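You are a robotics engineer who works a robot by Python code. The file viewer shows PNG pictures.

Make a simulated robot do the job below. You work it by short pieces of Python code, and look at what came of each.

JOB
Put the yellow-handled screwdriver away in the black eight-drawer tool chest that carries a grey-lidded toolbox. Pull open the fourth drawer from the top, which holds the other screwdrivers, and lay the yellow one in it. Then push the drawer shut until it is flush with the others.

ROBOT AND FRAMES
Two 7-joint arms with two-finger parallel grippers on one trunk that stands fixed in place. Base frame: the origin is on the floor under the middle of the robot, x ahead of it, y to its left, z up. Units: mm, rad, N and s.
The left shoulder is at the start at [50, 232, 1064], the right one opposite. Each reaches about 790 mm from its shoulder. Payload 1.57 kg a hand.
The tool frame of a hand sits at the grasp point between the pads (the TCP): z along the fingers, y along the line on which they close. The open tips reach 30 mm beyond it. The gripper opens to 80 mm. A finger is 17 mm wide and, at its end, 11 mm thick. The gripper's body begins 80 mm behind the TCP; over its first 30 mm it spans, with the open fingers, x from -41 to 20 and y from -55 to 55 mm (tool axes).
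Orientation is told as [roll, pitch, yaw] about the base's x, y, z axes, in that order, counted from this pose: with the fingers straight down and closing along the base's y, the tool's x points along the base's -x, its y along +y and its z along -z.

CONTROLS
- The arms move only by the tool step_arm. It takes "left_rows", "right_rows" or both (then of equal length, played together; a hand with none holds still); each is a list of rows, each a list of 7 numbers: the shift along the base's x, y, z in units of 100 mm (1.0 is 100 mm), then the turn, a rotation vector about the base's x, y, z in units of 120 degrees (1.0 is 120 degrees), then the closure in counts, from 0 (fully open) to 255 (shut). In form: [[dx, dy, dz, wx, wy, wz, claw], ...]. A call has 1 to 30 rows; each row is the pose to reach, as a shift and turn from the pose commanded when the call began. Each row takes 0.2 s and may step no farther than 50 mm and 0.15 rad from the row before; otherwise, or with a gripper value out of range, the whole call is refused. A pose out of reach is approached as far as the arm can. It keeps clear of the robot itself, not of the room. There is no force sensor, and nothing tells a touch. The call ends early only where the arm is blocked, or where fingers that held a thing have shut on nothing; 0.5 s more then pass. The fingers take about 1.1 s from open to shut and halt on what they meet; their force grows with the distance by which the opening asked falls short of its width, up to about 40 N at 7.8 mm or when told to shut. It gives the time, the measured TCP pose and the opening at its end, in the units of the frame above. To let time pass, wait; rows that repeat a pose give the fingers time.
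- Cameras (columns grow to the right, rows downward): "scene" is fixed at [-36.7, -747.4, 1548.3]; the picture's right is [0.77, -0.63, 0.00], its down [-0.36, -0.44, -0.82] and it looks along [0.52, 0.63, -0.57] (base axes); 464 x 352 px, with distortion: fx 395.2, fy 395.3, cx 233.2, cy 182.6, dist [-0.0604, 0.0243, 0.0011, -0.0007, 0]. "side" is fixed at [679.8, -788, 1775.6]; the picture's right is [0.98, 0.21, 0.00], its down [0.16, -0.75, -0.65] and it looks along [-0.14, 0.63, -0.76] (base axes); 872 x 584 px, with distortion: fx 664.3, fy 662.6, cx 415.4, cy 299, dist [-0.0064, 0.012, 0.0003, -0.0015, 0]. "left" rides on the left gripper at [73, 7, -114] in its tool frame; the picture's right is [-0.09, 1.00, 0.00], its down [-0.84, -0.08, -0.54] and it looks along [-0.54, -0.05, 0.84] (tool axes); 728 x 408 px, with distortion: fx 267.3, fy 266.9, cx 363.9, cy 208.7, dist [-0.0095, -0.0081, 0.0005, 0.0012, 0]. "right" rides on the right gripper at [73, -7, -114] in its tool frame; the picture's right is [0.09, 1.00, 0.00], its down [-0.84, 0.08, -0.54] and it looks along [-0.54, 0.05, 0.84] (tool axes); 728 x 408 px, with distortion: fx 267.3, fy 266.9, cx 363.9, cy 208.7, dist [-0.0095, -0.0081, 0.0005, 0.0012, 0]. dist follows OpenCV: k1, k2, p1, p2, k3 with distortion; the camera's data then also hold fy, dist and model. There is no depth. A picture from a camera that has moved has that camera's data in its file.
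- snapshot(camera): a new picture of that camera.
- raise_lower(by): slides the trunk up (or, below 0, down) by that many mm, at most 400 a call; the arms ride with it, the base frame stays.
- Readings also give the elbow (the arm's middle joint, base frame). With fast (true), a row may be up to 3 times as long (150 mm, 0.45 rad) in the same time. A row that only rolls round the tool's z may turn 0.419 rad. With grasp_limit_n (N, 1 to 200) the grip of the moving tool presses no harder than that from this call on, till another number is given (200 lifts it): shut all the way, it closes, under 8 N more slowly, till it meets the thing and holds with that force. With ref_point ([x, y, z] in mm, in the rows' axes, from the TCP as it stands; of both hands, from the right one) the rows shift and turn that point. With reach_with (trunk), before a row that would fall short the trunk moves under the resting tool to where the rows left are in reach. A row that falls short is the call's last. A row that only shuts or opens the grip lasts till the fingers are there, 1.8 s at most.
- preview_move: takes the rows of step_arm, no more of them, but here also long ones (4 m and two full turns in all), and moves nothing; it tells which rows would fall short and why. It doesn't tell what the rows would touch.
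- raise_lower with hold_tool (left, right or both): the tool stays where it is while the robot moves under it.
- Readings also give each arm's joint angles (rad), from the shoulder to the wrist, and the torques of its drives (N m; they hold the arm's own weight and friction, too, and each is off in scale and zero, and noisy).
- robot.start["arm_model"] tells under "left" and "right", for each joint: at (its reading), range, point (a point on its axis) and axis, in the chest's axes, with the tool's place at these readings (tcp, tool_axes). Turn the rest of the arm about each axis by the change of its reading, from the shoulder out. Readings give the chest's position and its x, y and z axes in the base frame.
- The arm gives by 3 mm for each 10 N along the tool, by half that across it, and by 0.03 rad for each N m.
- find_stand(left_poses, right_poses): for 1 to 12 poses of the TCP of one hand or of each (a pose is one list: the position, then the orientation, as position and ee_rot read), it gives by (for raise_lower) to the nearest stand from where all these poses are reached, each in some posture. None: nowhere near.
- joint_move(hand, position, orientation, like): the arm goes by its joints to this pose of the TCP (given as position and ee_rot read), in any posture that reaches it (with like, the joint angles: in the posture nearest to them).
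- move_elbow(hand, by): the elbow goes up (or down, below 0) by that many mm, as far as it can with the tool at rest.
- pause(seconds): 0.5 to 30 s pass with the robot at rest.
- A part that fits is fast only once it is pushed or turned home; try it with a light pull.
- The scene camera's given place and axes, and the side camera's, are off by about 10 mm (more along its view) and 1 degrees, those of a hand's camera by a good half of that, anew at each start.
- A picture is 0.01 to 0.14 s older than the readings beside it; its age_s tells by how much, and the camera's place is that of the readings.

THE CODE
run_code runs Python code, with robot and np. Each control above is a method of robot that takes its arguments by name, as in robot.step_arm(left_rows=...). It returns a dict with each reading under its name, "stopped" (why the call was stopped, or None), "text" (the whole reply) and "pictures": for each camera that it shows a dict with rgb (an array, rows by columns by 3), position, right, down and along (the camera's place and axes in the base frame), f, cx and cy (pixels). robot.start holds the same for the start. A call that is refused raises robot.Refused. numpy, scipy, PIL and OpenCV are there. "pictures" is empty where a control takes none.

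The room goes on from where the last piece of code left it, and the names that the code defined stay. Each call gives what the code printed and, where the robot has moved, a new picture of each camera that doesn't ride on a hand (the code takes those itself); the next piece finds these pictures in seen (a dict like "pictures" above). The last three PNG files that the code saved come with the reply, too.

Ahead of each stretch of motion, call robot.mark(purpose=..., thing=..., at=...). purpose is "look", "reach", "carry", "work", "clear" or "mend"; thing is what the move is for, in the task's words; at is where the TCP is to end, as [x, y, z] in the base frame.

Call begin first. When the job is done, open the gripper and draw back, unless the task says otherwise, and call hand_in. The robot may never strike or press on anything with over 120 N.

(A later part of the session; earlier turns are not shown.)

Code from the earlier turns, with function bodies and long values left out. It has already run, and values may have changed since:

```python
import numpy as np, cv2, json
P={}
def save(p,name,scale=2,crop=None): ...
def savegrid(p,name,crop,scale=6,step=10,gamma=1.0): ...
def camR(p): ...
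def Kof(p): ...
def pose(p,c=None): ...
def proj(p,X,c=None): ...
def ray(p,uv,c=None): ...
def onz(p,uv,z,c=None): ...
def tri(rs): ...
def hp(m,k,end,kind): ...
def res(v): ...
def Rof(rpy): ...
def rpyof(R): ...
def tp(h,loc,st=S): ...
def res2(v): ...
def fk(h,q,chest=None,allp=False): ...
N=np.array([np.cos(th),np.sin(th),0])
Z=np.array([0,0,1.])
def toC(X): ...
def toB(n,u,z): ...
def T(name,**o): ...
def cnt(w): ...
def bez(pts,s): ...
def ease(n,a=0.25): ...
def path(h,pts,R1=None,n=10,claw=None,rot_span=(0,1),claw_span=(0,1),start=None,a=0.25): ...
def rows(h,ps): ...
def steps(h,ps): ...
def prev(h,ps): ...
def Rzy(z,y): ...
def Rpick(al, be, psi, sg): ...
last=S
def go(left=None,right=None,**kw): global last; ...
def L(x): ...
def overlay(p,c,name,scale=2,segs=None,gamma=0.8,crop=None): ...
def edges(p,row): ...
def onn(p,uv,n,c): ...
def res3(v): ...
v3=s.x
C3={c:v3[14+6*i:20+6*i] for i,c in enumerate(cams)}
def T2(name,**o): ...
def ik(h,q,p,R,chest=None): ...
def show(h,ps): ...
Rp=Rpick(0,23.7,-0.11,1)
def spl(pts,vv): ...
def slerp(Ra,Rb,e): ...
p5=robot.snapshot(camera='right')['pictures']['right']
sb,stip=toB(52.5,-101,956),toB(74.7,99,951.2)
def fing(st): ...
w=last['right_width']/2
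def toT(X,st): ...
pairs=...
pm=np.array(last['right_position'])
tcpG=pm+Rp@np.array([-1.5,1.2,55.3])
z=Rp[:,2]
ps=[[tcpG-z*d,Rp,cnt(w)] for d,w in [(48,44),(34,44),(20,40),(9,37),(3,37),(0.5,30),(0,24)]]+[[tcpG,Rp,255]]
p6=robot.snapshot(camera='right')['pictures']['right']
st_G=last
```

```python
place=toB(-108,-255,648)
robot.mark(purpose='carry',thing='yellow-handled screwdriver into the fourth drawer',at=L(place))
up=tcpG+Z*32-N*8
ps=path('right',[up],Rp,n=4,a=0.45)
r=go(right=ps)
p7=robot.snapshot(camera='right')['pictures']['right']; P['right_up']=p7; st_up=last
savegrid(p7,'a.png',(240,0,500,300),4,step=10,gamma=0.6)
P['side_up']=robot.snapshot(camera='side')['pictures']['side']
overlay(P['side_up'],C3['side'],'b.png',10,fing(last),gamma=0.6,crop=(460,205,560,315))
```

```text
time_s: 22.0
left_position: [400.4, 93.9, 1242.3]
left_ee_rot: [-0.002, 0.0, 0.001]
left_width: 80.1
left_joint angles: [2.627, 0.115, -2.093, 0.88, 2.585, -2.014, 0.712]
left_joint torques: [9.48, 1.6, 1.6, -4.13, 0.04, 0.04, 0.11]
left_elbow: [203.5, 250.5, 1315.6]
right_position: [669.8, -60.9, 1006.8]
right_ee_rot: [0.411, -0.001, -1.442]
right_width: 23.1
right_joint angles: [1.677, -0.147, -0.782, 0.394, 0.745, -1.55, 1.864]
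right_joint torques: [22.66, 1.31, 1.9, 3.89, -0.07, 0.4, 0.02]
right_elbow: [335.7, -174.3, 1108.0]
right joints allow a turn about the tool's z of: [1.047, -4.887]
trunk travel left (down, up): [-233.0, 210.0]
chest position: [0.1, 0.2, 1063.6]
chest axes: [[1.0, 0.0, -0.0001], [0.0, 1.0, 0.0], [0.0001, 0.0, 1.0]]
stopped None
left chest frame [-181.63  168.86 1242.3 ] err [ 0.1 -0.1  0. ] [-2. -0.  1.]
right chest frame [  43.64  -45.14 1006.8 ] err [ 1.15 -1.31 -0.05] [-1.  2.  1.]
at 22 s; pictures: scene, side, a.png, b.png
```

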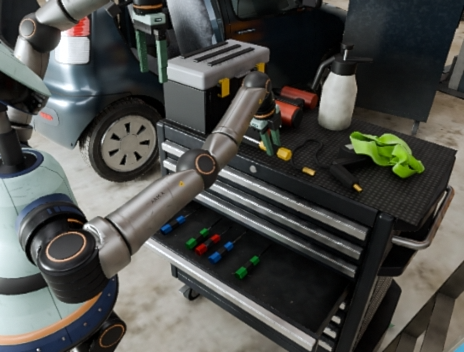

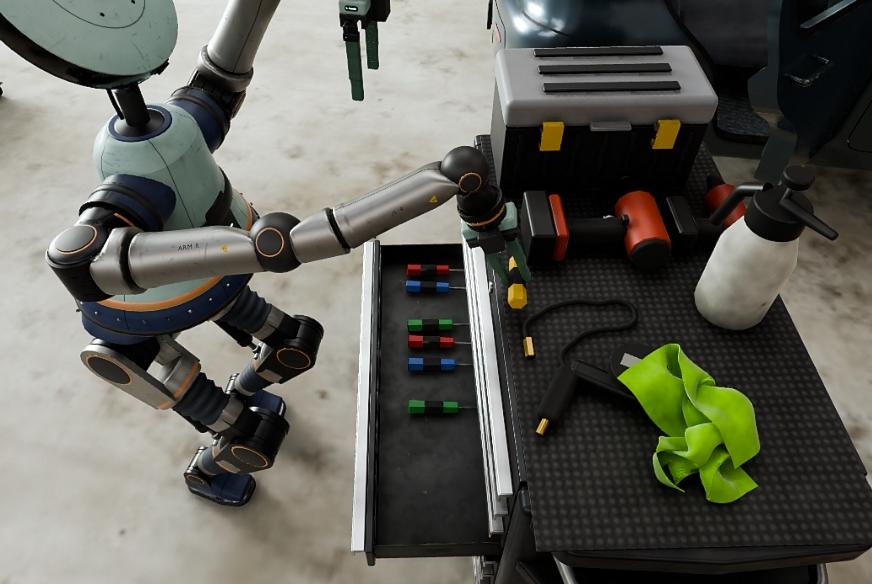

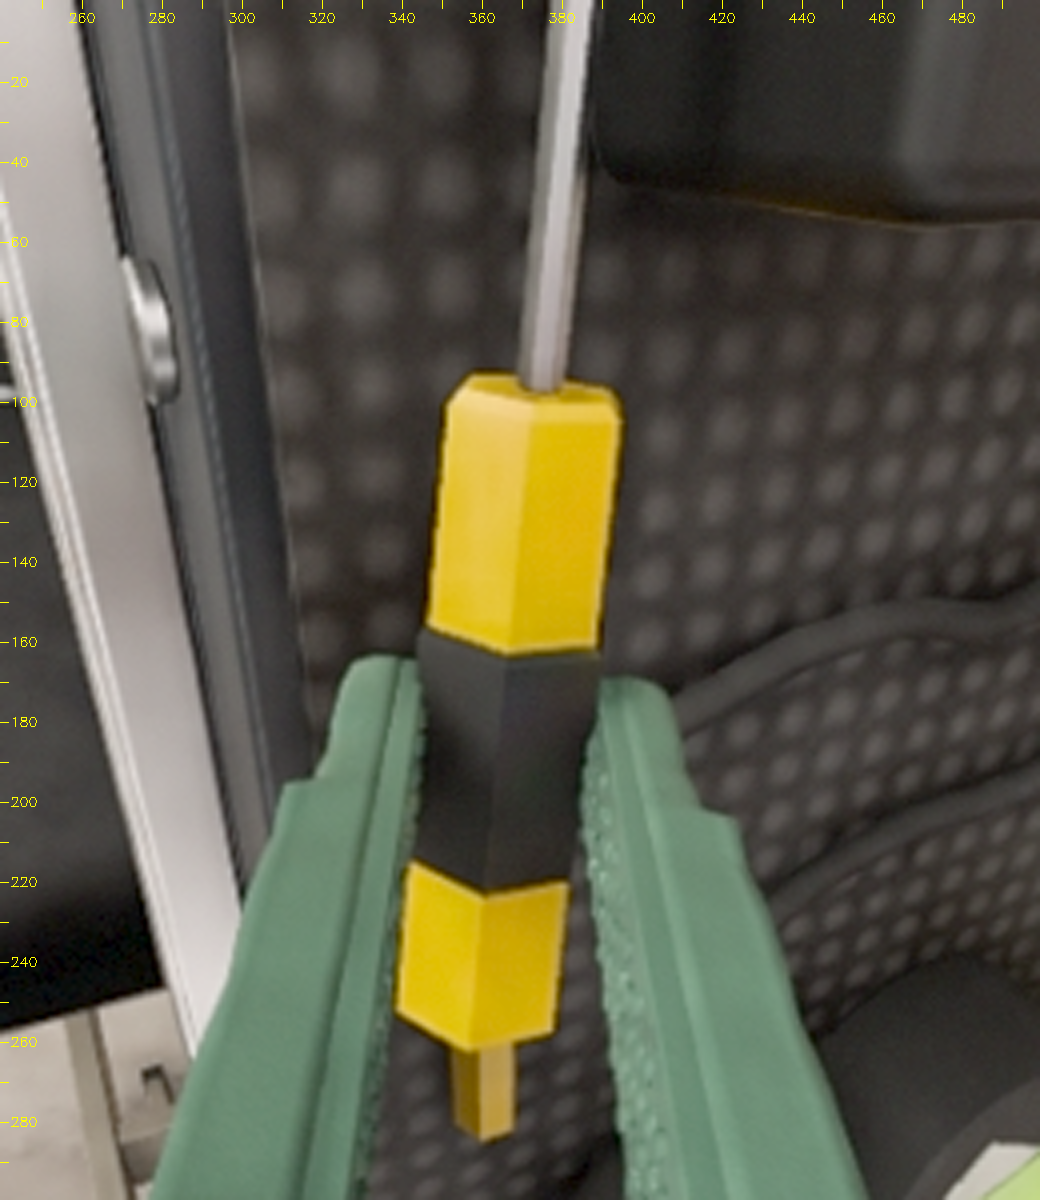

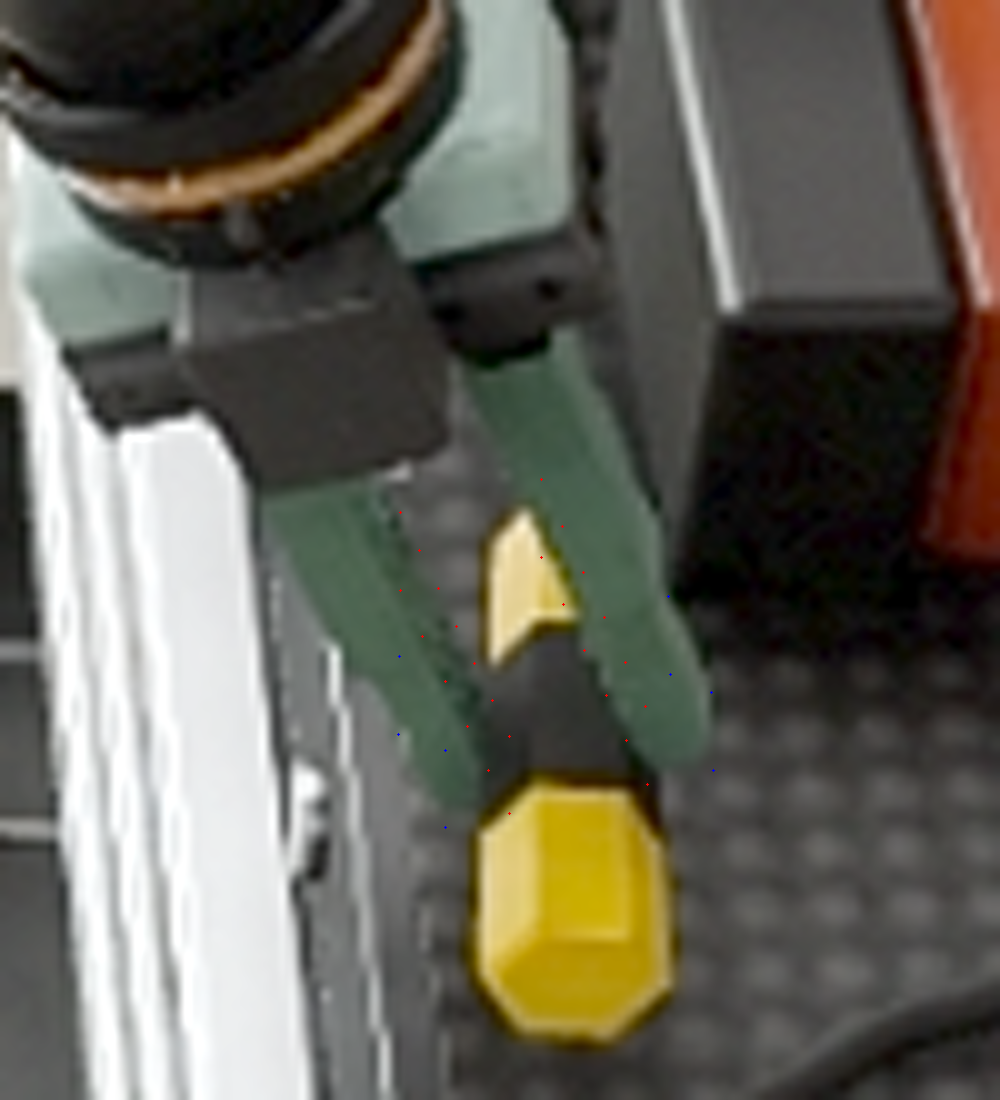

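```python
prePl=toB(-111,-259,685)
pts,ee=spl([up,toB(-30,-75,1003),toB(-85,-160,900),toB(-108,-240,770),prePl],np.r_[0.3,0.6,0.85,np.ones(9),0.85,0.65,0.45,0.2])
Cp=[[p,Rp,255] for p in pts]
show('right',Cp); prev('right',Cp+[[prePl-Z*40,Rp,255]])
```

```text
[  33.  -47. 1008.] near tip [ 35. -47. 976.] far tip [ 55. -50. 985.] [ 1.61 -0.07 -0.78  0.61  0.74 -1.63  1.94] elb [ 342. -197. 1088.] 565
[  12.  -55. 1009.] near tip [ 14. -55. 977.] far tip [ 34. -57. 986.] [ 1.53  0.02 -0.78  0.84  0.75 -1.73  2.  ] elb [ 345. -224. 1067.] 545
[ -16.  -67. 1007.] near tip [-14. -67. 975.] far tip [  6. -70. 984.] [ 1.45  0.12 -0.76  1.08  0.77 -1.83  2.07] elb [ 344. -254. 1044.] 517
[-44. -86. 994.] near tip [-43. -86. 962.] far tip [-22. -88. 971.] [ 1.36  0.23 -0.73  1.29  0.8  -1.89  2.11] elb [ 337. -285. 1019.] 487
[ -63. -107.  971.] near tip [ -61. -107.  939.] far tip [ -41. -110.  948.] [ 1.27  0.32 -0.71  1.43  0.81 -1.9   2.12] elb [ 326. -311.  995.] 465
[ -74. -128.  944.] near tip [ -72. -129.  912.] far tip [ -52. -131.  920.] [ 1.19  0.4  -0.7   1.5   0.81 -1.86  2.11] elb [ 312. -333.  974.] 450
[ -82. -149.  915.] near tip [ -80. -150.  883.] far tip [ -60. -152.  892.] [ 1.11  0.46 -0.68  1.55  0.81 -1.81  2.08] elb [ 297. -352.  957.] 442
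[ -88. -170.  886.] near tip [ -86. -171.  854.] far tip [ -66. -173.  863.] [ 1.03  0.53 -0.67  1.57  0.81 -1.74  2.04] elb [ 281. -368.  942.] 438
[ -95. -192.  857.] near tip [ -93. -192.  825.] far tip [ -73. -194.  834.] [ 0.95  0.58 -0.66  1.58  0.81 -1.67  2.01] elb [ 265. -383.  930.] 437
[-101. -212.  827.] near tip [ -99. -212.  795.] far tip [ -79. -214.  804.] [ 0.88  0.63 -0.65  1.57  0.81 -1.59  1.96] elb [ 250. -395.  920.] 439
[-105. -229.  795.] near tip [-103. -230.  763.] far tip [ -83. -232.  772.] [ 0.82  0.66 -0.65  1.54  0.81 -1.5   1.92] elb [ 236. -403.  911.] 445
[-109. -243.  762.] near tip [-107. -243.  730.] far tip [ -87. -245.  739.] [ 0.76  0.67 -0.65  1.49  0.79 -1.4   1.88] elb [ 225. -406.  902.] 454
[-110. -251.  732.] near tip [-108. -251.  700.] far tip [ -88. -253.  709.] [ 0.71  0.67 -0.66  1.43  0.78 -1.32  1.85] elb [ 218. -405.  894.] 463
[-111. -255.  708.] near tip [-109. -255.  676.] far tip [ -89. -257.  685.] [ 0.69  0.66 -0.66  1.38  0.77 -1.26  1.83] elb [ 215. -402.  888.] 472
[-111. -258.  692.] near tip [-109. -258.  660.] far tip [ -89. -260.  669.] [ 0.67  0.65 -0.67  1.34  0.76 -1.22  1.81] elb [ 213. -399.  884.] 479
[-111. -259.  685.] near tip [-109. -259.  653.] far tip [ -89. -261.  662.] [ 0.67  0.64 -0.67  1.32  0.76 -1.2   1.8 ] elb [ 213. -398.  882.] 482
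right [40.  0.] every row is in reach
at 22 s; pictures: scene, side
```

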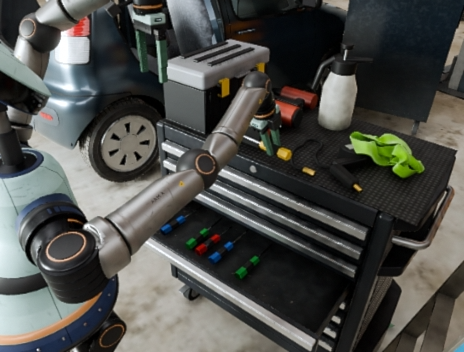

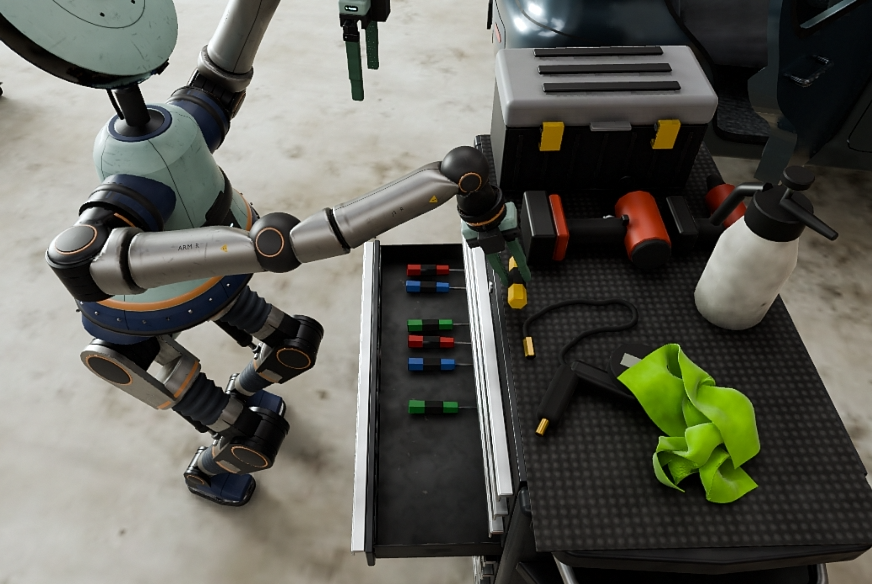

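```python
robot.mark(purpose='carry',thing='yellow-handled screwdriver into the fourth drawer',at=L(toB(-111,-259,648)))
r=go(right=Cp)
p8=robot.snapshot(camera='right')['pictures']['right']; P['right_prePl']=p8; st_prePl=last
P['left_prePl']=robot.snapshot(camera='left')['pictures']['left']
P['side_prePl']=robot.snapshot(camera='side')['pictures']['side']
savegrid(p8,'a.png',(0,0,728,408),2,step=20,gamma=0.55)
savegrid(P['left_prePl'],'b.png',(130,60,370,230),5,step=10,gamma=0.5)
savegrid(P['side_prePl'],'c.png',(340,340,520,575),5,step=10,gamma=0.5)
```

```text
time_s: 25.6
left_position: [400.4, 94.0, 1242.3]
left_ee_rot: [-0.002, -0.002, 0.001]
left_width: 80.1
left_joint angles: [2.628, 0.117, -2.096, 0.883, 2.588, -2.011, 0.712]
left_joint torques: [9.34, 1.14, 1.48, -4.19, 0.04, -0.01, 0.1]
left_elbow: [203.5, 250.7, 1314.9]
right_position: [569.2, -304.4, 686.4]
right_ee_rot: [0.419, -0.001, -1.44]
right_width: 23.1
right_joint angles: [0.693, 0.674, -0.744, 1.332, 0.796, -1.164, 1.836]
right_joint torques: [16.25, 5.05, 5.04, 4.2, -0.18, 0.34, 0.0]
right_elbow: [213.8, -406.0, 890.3]
right joints allow a turn about the tool's z of: [1.92, -5.061]
trunk travel left (down, up): [-233.0, 210.0]
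chest position: [0.8, 0.1, 1063.7]
chest axes: [[1.0, 0.0, -0.0001], [0.0, 1.0, 0.0001], [0.0001, -0.0001, 1.0]]
stopped None
left chest frame [-181.6   168.95 1242.3 ] err [0.1 0.  0. ] [-2. -2.  1.]
right chest frame [-111.58 -258.03  686.4 ] err [-0.8   0.81  1.4 ] [-0. -5.  3.]
at 26 s; pictures: scene, side, a.png, b.png, c.png
```

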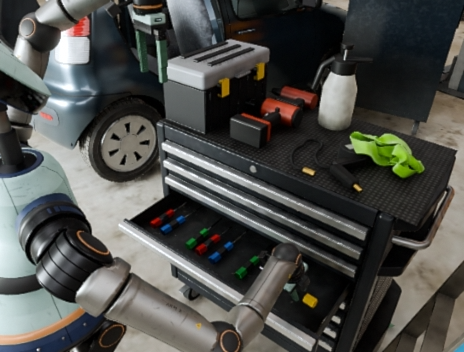

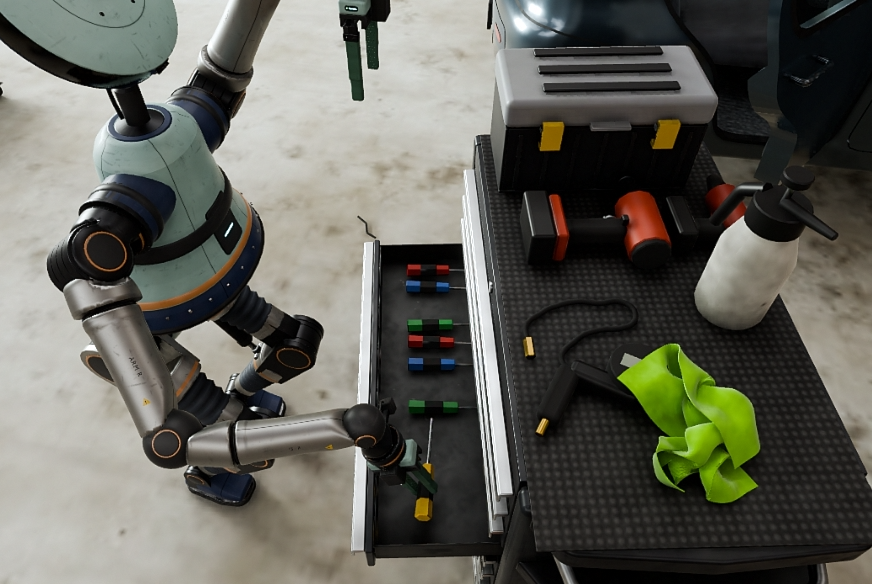

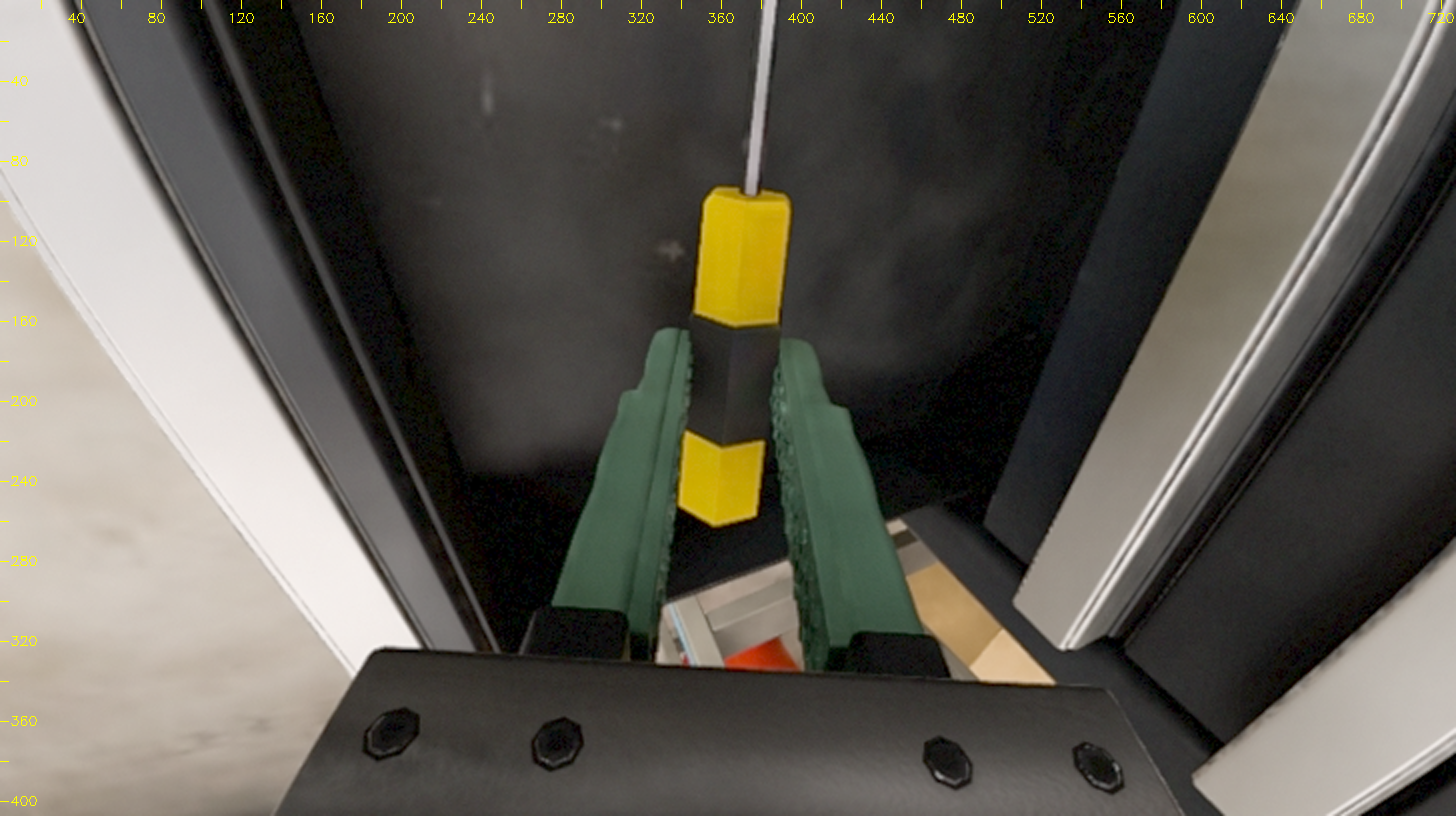

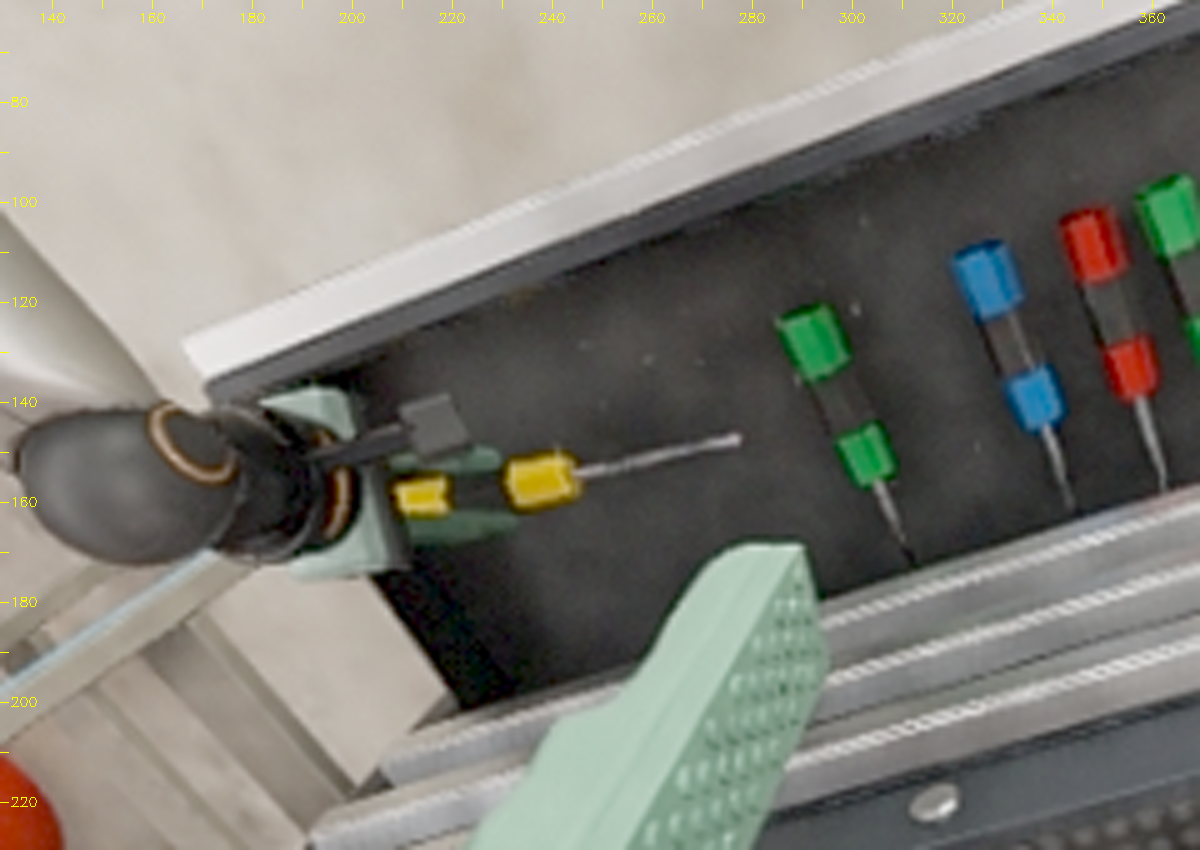

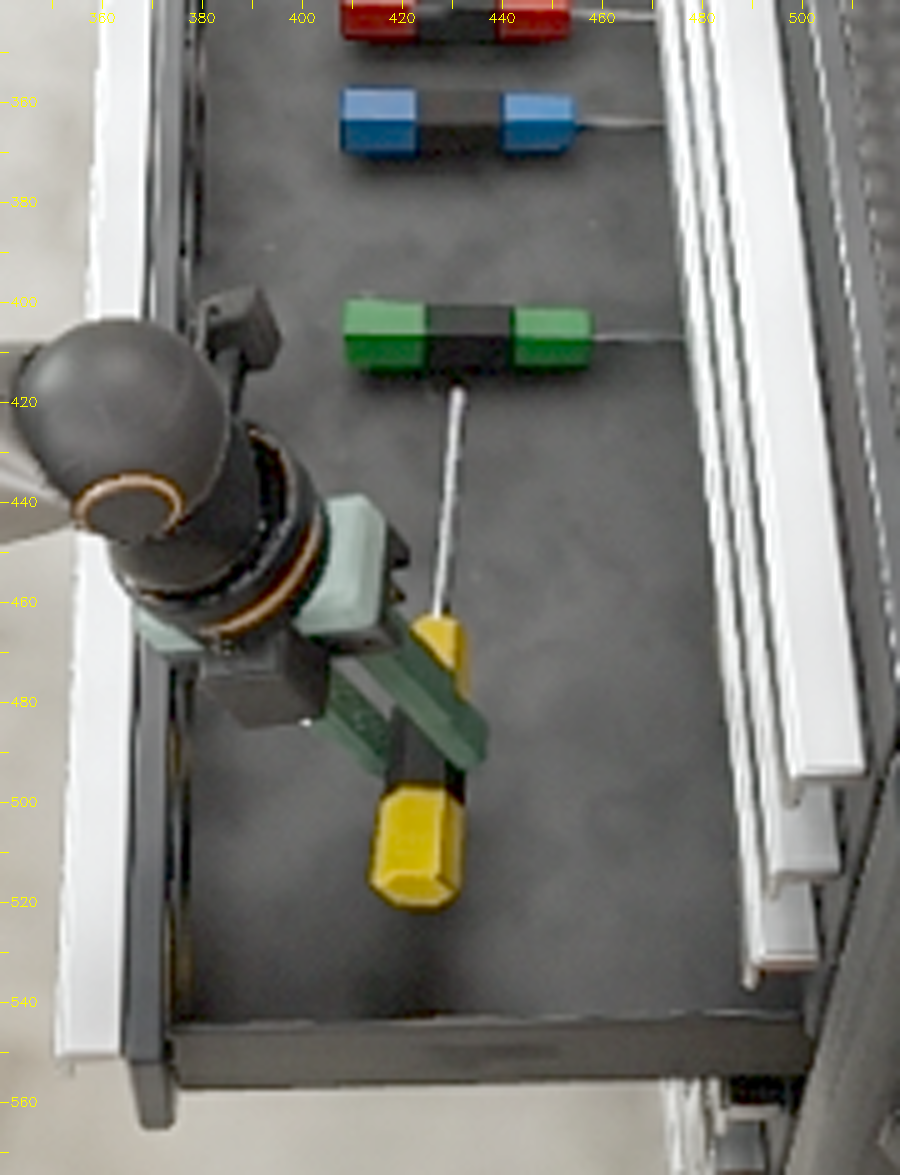

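```python
T2('speck',side_open=(424.8,491.6),right_prePl=(335,124.5))
T2('speck',scene_open=(291.2,301.5),right_prePl=(335,124.5))
T2('speck b',side_open=(398.6,468.5),right_prePl=(243.2,49))
T2('speck c',side_open=(416.3,471.8),right_prePl=(307,61.5))
T2('tip',side_prePl=(431,417.3),left_prePl=(277.8,147.2))
T2('neck',side_prePl=(427.3,465),left_prePl=(245,154.5))
# where the same two points lay on the mat, carried along with the hand
for X in (toB(74.7,99.2,951),toB(64.6,2.6,951.5)):
    print(toC(tp('right',toT(X,st_G),last)))
T2('speck',side_open=(424.8,491.6),left_open=(241.2,149.7))
T2('green neck',side_open=(458,407.2),left_open=(304.5,154.7))
```

```text
speck [-100.4  -242.12  610.61] [0.6 0.6]
speck [-102.85 -240.37  615.63] [0.3 0.3]
speck b [-148.76 -195.19  612.55] [0.3 0.3]
speck c [-115.38 -202.79  612.12] [0.5 0.5]
tip [ -84.37 -114.11  661.99] [0. 0.]
neck [ -94.43 -211.98  659.15] [0.2 0.2]
[ -87.31 -113.89  660.39]
[ -97.51 -210.48  660.99]
speck [-100.82 -241.93  610.28] [1. 1.]
green neck [-29.42 -68.81 620.14] [1.8 1.8]
at 26 s; pictures: none, as the robot has not moved
```

```python
pl=toB(-111,-260,648.3)
robot.mark(purpose='carry',thing='yellow-handled screwdriver into the fourth drawer',at=L(pl))
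r=go(right=[[pl+Z*d,Rp,255] for d in (30,18,8,2,0)])
p9=robot.snapshot(camera='right')['pictures']['right']
savegrid(p9,'a.png',(200,0,540,330),3,step=20,gamma=0.55)
if r['stopped'] is None:
    out=toB(-140,-252,725)
    robot.mark(purpose='clear',thing='yellow-handled screwdriver',at=L(out))
    z=Rp[:,2]
    ps=[[pl,Rp,cnt(32)],[pl-z*5,Rp,cnt(38)],[pl-z*17,Rp,cnt(38)],[toB(-124,-257,685),Rp,cnt(38)],[toB(-132,-255,710),Rp,cnt(38)],[out,Rp,cnt(38)]]
    r=go(right=ps)
p10=robot.snapshot(camera='right')['pictures']['right']
savegrid(p10,'b.png',(0,0,728,408),2,step=20,gamma=0.55)
```

```text
time_s: 26.8
left_position: [400.3, 93.9, 1242.3]
left_ee_rot: [-0.002, -0.002, 0.001]
left_width: 80.1
left_joint angles: [2.628, 0.117, -2.096, 0.883, 2.588, -2.011, 0.712]
left_joint torques: [9.58, 1.43, 1.53, -4.23, 0.05, 0.0, 0.11]
left_elbow: [203.5, 250.7, 1314.9]
right_position: [569.0, -305.9, 648.1]
right_ee_rot: [0.419, -0.002, -1.44]
right_width: 23.1
right_joint angles: [0.661, 0.632, -0.75, 1.232, 0.775, -1.073, 1.798]
right_joint torques: [16.2, 4.1, 4.51, 3.73, -0.04, 0.4, 0.01]
right_elbow: [212.5, -395.8, 879.6]
right joints allow a turn about the tool's z of: [1.92, -5.061]
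trunk travel left (down, up): [-233.0, 210.0]
chest position: [0.8, -0.0, 1063.7]
chest axes: [[1.0, 0.0, -0.0001], [0.0, 1.0, 0.0001], [0.0001, -0.0001, 1.0]]
stopped None
left chest frame [-181.72  168.88 1242.3 ] err [ 0.  -0.1  0. ] [-2. -2.  1.]
right chest frame [-112.13 -259.44  648.1 ] err [-1.23  0.28 -0.2 ] [-1. -6.  3.]
time_s: 28.7
left_position: [400.3, 94.0, 1242.3]
left_ee_rot: [-0.002, 0.0, 0.001]
left_width: 80.1
left_joint angles: [2.628, 0.12, -2.096, 0.89, 2.588, -2.007, 0.714]
left_joint torques: [9.99, 1.28, 1.55, -4.22, 0.01, 0.01, 0.07]
left_elbow: [201.8, 251.4, 1317.0]
right_position: [539.2, -304.6, 725.4]
right_ee_rot: [0.419, -0.002, -1.44]
right_width: 38.2
right_joint angles: [0.653, 0.789, -0.709, 1.569, 0.826, -1.272, 1.934]
right_joint torques: [14.25, 4.46, 4.98, 3.22, -0.09, 0.2, 0.03]
right_elbow: [194.2, -432.8, 902.0]
right joints allow a turn about the tool's z of: [1.745, -5.236]
trunk travel left (down, up): [-233.0, 210.0]
chest position: [0.4, 0.4, 1064.8]
chest axes: [[1.0, 0.0, 0.0], [0.0, 1.0, 0.0], [0.0, 0.0, 1.0]]
stopped None
left chest frame [-181.7   168.98 1242.3 ] err [0. 0. 0.] [-2. -0.  1.]
right chest frame [-140.78 -251.14  725.4 ] err [-0.96  0.65  0.4 ] [-1. -6.  3.]
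at 29 s; pictures: scene, side, a.png, b.png
```

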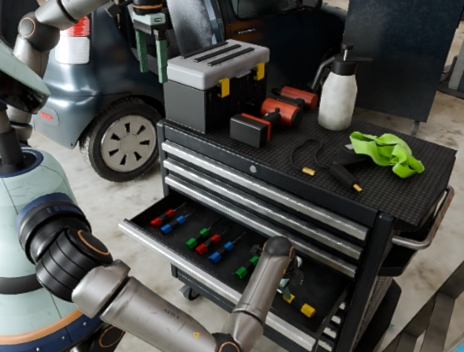

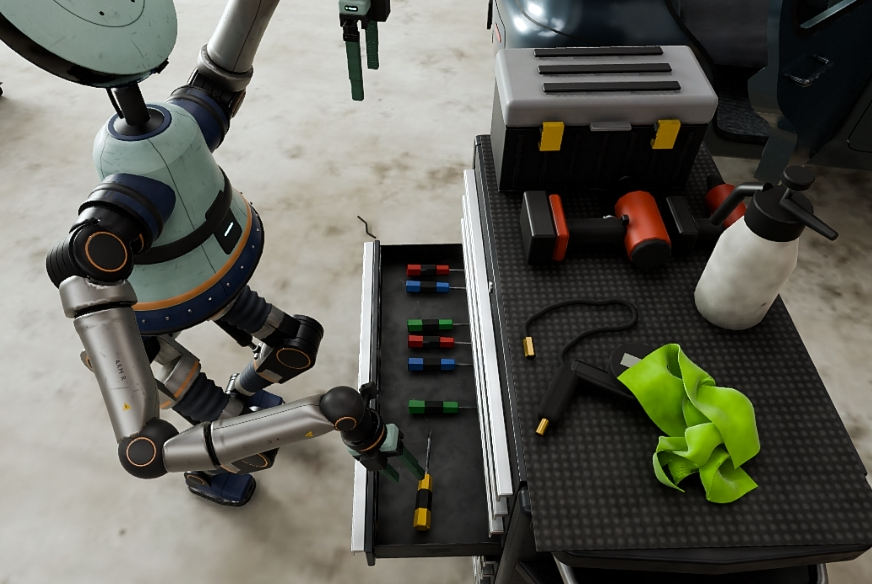

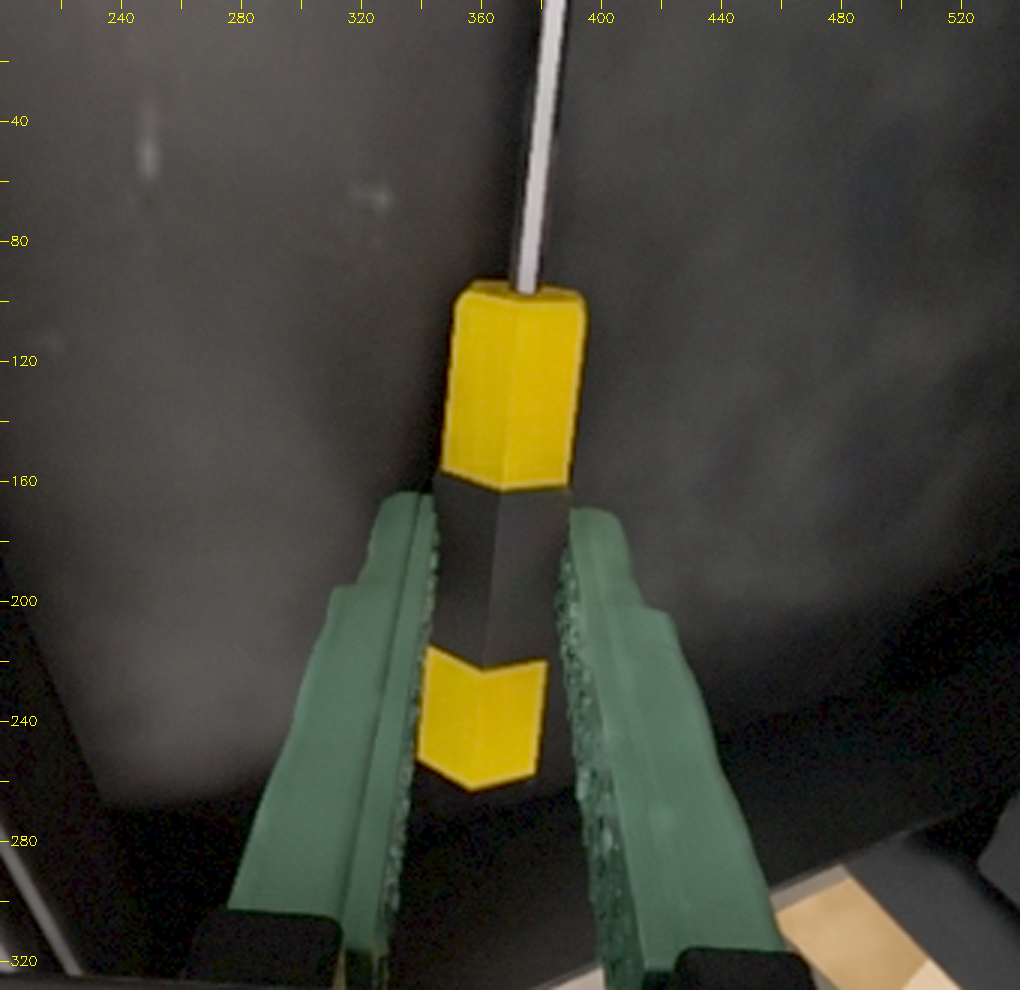

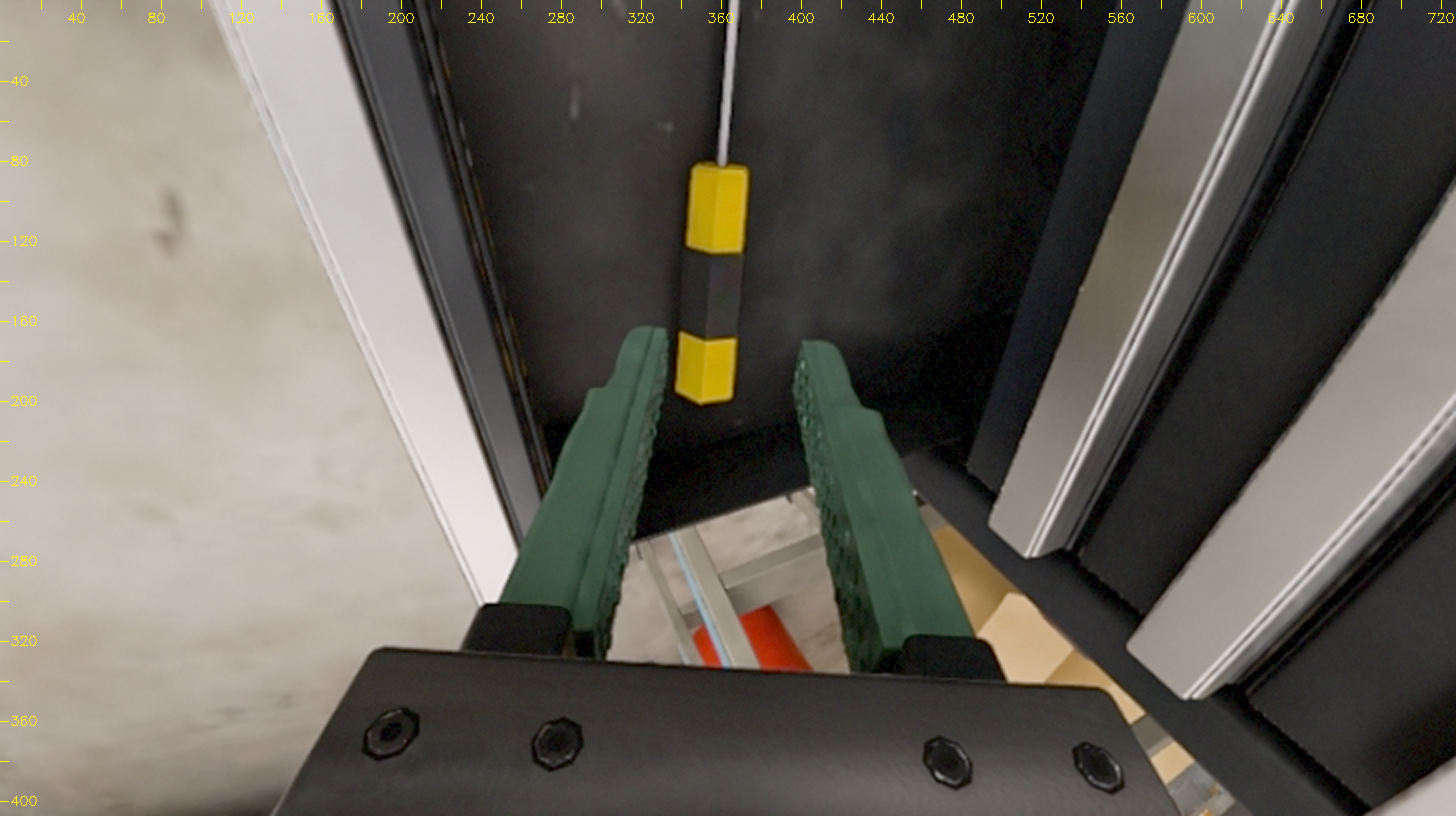

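```python
uP=-215; Rs=Rpick(0,75,0,1)
prePush=toB(-277,uP,654.5)
pts,ee=spl([out,toB(-205,-240,728),toB(-268,-224,702),prePush],np.r_[0.4,0.8,np.ones(5),0.8,0.5,0.25])
D=[[p,slerp(Rp,Rs,e),min(255,cnt(38)+(255-cnt(38))*e*1.8)] for p,e in zip(pts,ee)]
E=path('right',[toB(-25,uP,654.5)],n=8,start=D[-1])
show('right',D+E); r=prev('right',D+E)
if 'every row' in r['text'] and steps('right',D)[1]<0.149:
    robot.mark(purpose='reach',thing='front of the fourth drawer',at=L(prePush))
    r=go(right=D)
    p11=robot.snapshot(camera='right')['pictures']['right']
    savegrid(p11,'a.png',(0,0,728,408),2,step=20,gamma=0.7)
```

```text
[-150. -250.  726.] near tip [-161. -249.  687.] far tip [-111. -254.  712.] [ 0.6   0.83 -0.69  1.64  0.82 -1.23  1.96] elb [ 180. -440.  901.] 425
[-169. -247.  728.] near tip [-174. -246.  689.] far tip [-132. -250.  715.] [ 0.48  0.92 -0.65  1.77  0.78 -1.11  2.02] elb [ 151. -459.  904.] 397
[-192. -242.  729.] near tip [-190. -242.  692.] far tip [-158. -245.  718.] [ 0.31  1.03 -0.6   1.91  0.68 -0.94  2.13] elb [ 115. -477.  914.] 366
[-216. -238.  727.] near tip [-206. -238.  694.] far tip [-184. -240.  717.] [ 0.1   1.11 -0.53  2.02  0.51 -0.76  2.27] elb [  82. -490.  926.] 343
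[-239. -232.  722.] near tip [-223. -233.  694.] far tip [-209. -234.  712.] [-0.14  1.13 -0.41  2.07  0.25 -0.59  2.44] elb [  49. -494.  930.] 330
[-260. -227.  711.] near tip [-240. -227.  685.] far tip [-229. -228.  704.] [-0.39  1.04 -0.26  2.07 -0.03 -0.44  2.54] elb [   9. -482.  913.] 330
[-273. -221.  691.] near tip [-251. -222.  669.] far tip [-241. -222.  688.] [-0.51  0.84 -0.15  1.99 -0.25 -0.24  2.54] elb [ -31. -448.  880.] 349
[-276. -218.  672.] near tip [-252. -218.  652.] far tip [-244. -218.  673.] [-0.53  0.65 -0.09  1.88 -0.37 -0.04  2.49] elb [ -51. -409.  851.] 375
[-277. -216.  660.] near tip [-251. -216.  641.] far tip [-245. -216.  662.] [-0.51  0.55 -0.05  1.79 -0.42  0.09  2.44] elb [ -57. -384.  834.] 394
[-277. -215.  655.] near tip [-251. -215.  636.] far tip [-245. -215.  657.] [-0.51  0.5  -0.03  1.75 -0.44  0.15  2.41] elb [ -58. -371.  827.] 403
[-264. -215.  655.] near tip [-238. -215.  636.] far tip [-232. -215.  657.] [-0.46  0.5  -0.06  1.73 -0.44  0.13  2.42] elb [ -47. -372.  823.] 407
[-231. -215.  655.] near tip [-205. -215.  636.] far tip [-199. -215.  657.] [-0.34  0.52 -0.13  1.67 -0.43  0.08  2.44] elb [ -17. -375.  815.] 419
[-191. -215.  655.] near tip [-165. -215.  636.] far tip [-159. -215.  657.] [-0.19  0.52 -0.22  1.58 -0.42  0.04  2.46] elb [  20. -375.  807.] 437
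[-151. -215.  654.] near tip [-125. -215.  636.] far tip [-119. -215.  657.] [-0.04  0.51 -0.3   1.47 -0.42  0.02  2.47] elb [  59. -370.  803.] 457
[-111. -215.  654.] near tip [ -85. -215.  636.] far tip [ -79. -215.  657.] [ 0.11  0.48 -0.38  1.34 -0.41  0.02  2.48] elb [  97. -361.  803.] 479
[ -71. -215.  654.] near tip [ -45. -215.  636.] far tip [ -39. -215.  657.] [ 0.26  0.43 -0.44  1.18 -0.41  0.04  2.49] elb [ 136. -346.  806.] 504
[ -38. -215.  654.] near tip [ -12. -215.  636.] far tip [  -6. -215.  657.] [ 0.38  0.37 -0.47  1.02 -0.42  0.08  2.48] elb [ 169. -330.  812.] 526
[ -25. -215.  654.] near tip [   1. -215.  636.] far tip [   7. -215.  657.] [ 0.43  0.34 -0.47  0.94 -0.42  0.1   2.47] elb [ 183. -321.  816.] 535
right [39.87  0.12] every row is in reach
time_s: 31.0
left_position: [400.3, 94.1, 1242.4]
left_ee_rot: [-0.002, -0.002, 0.001]
left_width: 80.1
left_joint angles: [2.628, 0.117, -2.096, 0.881, 2.587, -2.011, 0.712]
left_joint torques: [9.83, 1.78, 1.65, -4.05, 0.05, 0.04, 0.11]
left_elbow: [202.6, 249.5, 1314.7]
right_position: [398.5, -301.5, 653.9]
right_ee_rot: [1.312, -0.005, -1.333]
right_width: 0.0
right_joint angles: [-0.506, 0.494, -0.03, 1.747, -0.415, 0.154, 2.386]
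right_joint torques: [1.68, 5.09, 2.55, 5.85, 0.21, 0.45, 0.03]
right_elbow: [-60.6, -371.1, 829.4]
right joints allow a turn about the tool's z of: [2.094, -6.109]
trunk travel left (down, up): [-233.0, 210.0]
chest position: [-0.8, 1.2, 1064.5]
chest axes: [[1.0, 0.0, 0.0], [0.0, 1.0, 0.0], [0.0, 0.0, 1.0]]
stopped None
left chest frame [-181.68  169.08 1242.4 ] err [0.  0.1 0.1] [-2. -2.  1.]
right chest frame [-276.78 -214.93  653.9 ] err [ 0.2   0.12 -0.6 ] [-4. -4. -0.]
at 31 s; pictures: scene, side, a.png
```

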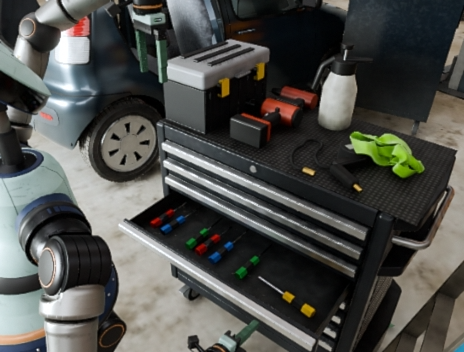

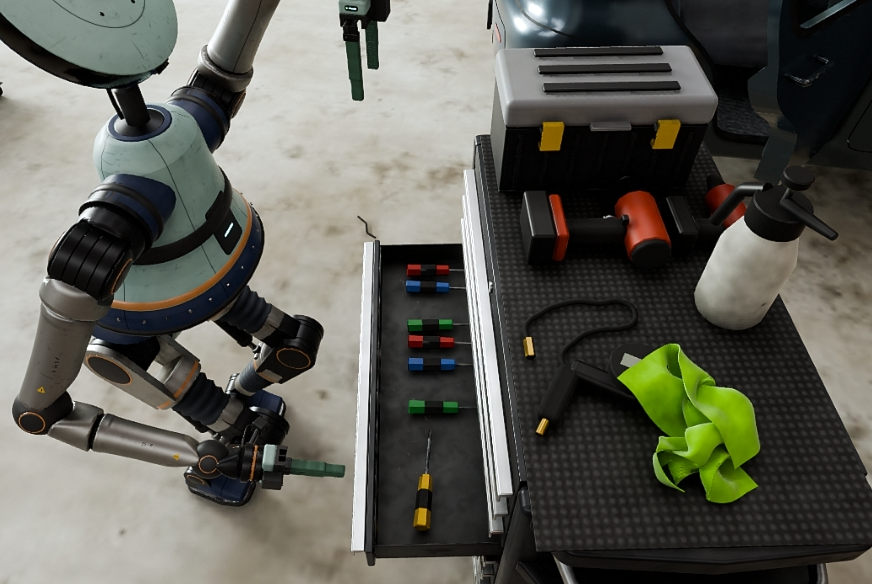

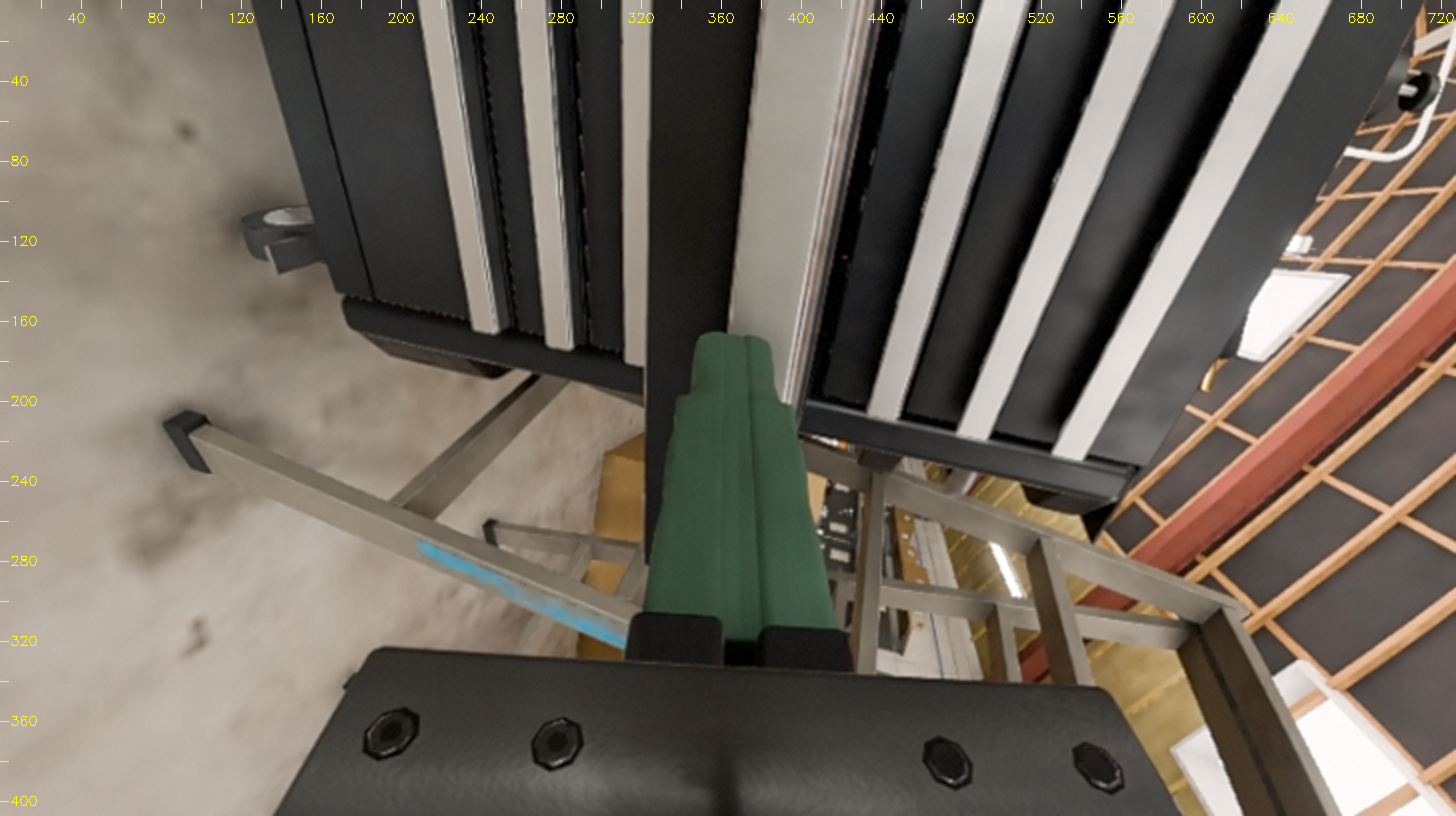

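```python
endP=toB(-25,uP,656.5)
robot.mark(purpose='work',thing='fourth drawer, pushed shut',at=L(endP))
vv=np.array([6,8,9,13,18,22,22,22,22,22,22,20,16,12,9,6,3.]); ns=-277+252*np.cumsum(vv)/vv.sum()
ps=[[toB(n,uP,656.5),Rs,255] for n in ns]
r=go(right=ps)
p12=robot.snapshot(camera='right')['pictures']['right']; P['right_shut']=p12
M3=v3[:14]
hs3=[(hp(M3,k,-1,kd),hp(M3,k,1,kd),(255,0,0) if k==3 else (0,120,255)) for k in range(8) for kd in('tf','lb')]
overlay(p12,C3['right'],'a.png',2,hs3)
def compare():
    sd=robot.snapshot(camera='side')['pictures']['side']; lf=robot.snapshot(camera='left')['pictures']['left']
    a=np.hstack([P['side']['rgb'][485:584,465:530],sd['rgb'][485:584,465:530]]); save(a,'b.png',10)
    a=np.hstack([P['left']['rgb'][90:170,420:505],lf['rgb'][90:170,420:505]]); save(a,'c.png',8)
    return sd,lf
sd,lf=compare()
```

```text
time_s: 34.8
left_position: [398.6, 92.7, 1242.9]
left_ee_rot: [-0.002, -0.004, 0.001]
left_width: 80.1
left_joint angles: [2.628, 0.117, -2.096, 0.883, 2.587, -2.011, 0.712]
left_joint torques: [9.66, 1.72, 1.52, -4.53, 0.05, -0.02, 0.11]
left_elbow: [202.6, 249.5, 1314.7]
right_position: [637.2, -245.3, 657.9]
right_ee_rot: [1.318, -0.002, -1.332]
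right_width: 0.0
right_joint angles: [0.41, 0.367, -0.487, 0.981, -0.283, 0.086, 2.358]
right_joint torques: [22.07, -0.31, 3.06, 5.78, -0.05, 0.15, -0.03]
right_elbow: [177.3, -328.5, 815.6]
right joints allow a turn about the tool's z of: [1.745, -6.109]
trunk travel left (down, up): [-233.0, 210.0]
chest position: [-1.9, -0.3, 1063.9]
chest axes: [[1.0, 0.0, 0.0022], [0.0, 1.0, 0.0], [-0.0022, 0.0, 1.0]]
stopped None
left chest frame [-183.66  168.12 1242.9 ] err [-1.7 -1.3  0.6] [-2. -4.  1.]
right chest frame [ -31.56 -216.64  657.9 ] err [-5.98 -3.14  1.4 ] [ 0. -9.  1.]
at 35 s; pictures: scene, side, a.png, b.png, c.png
```

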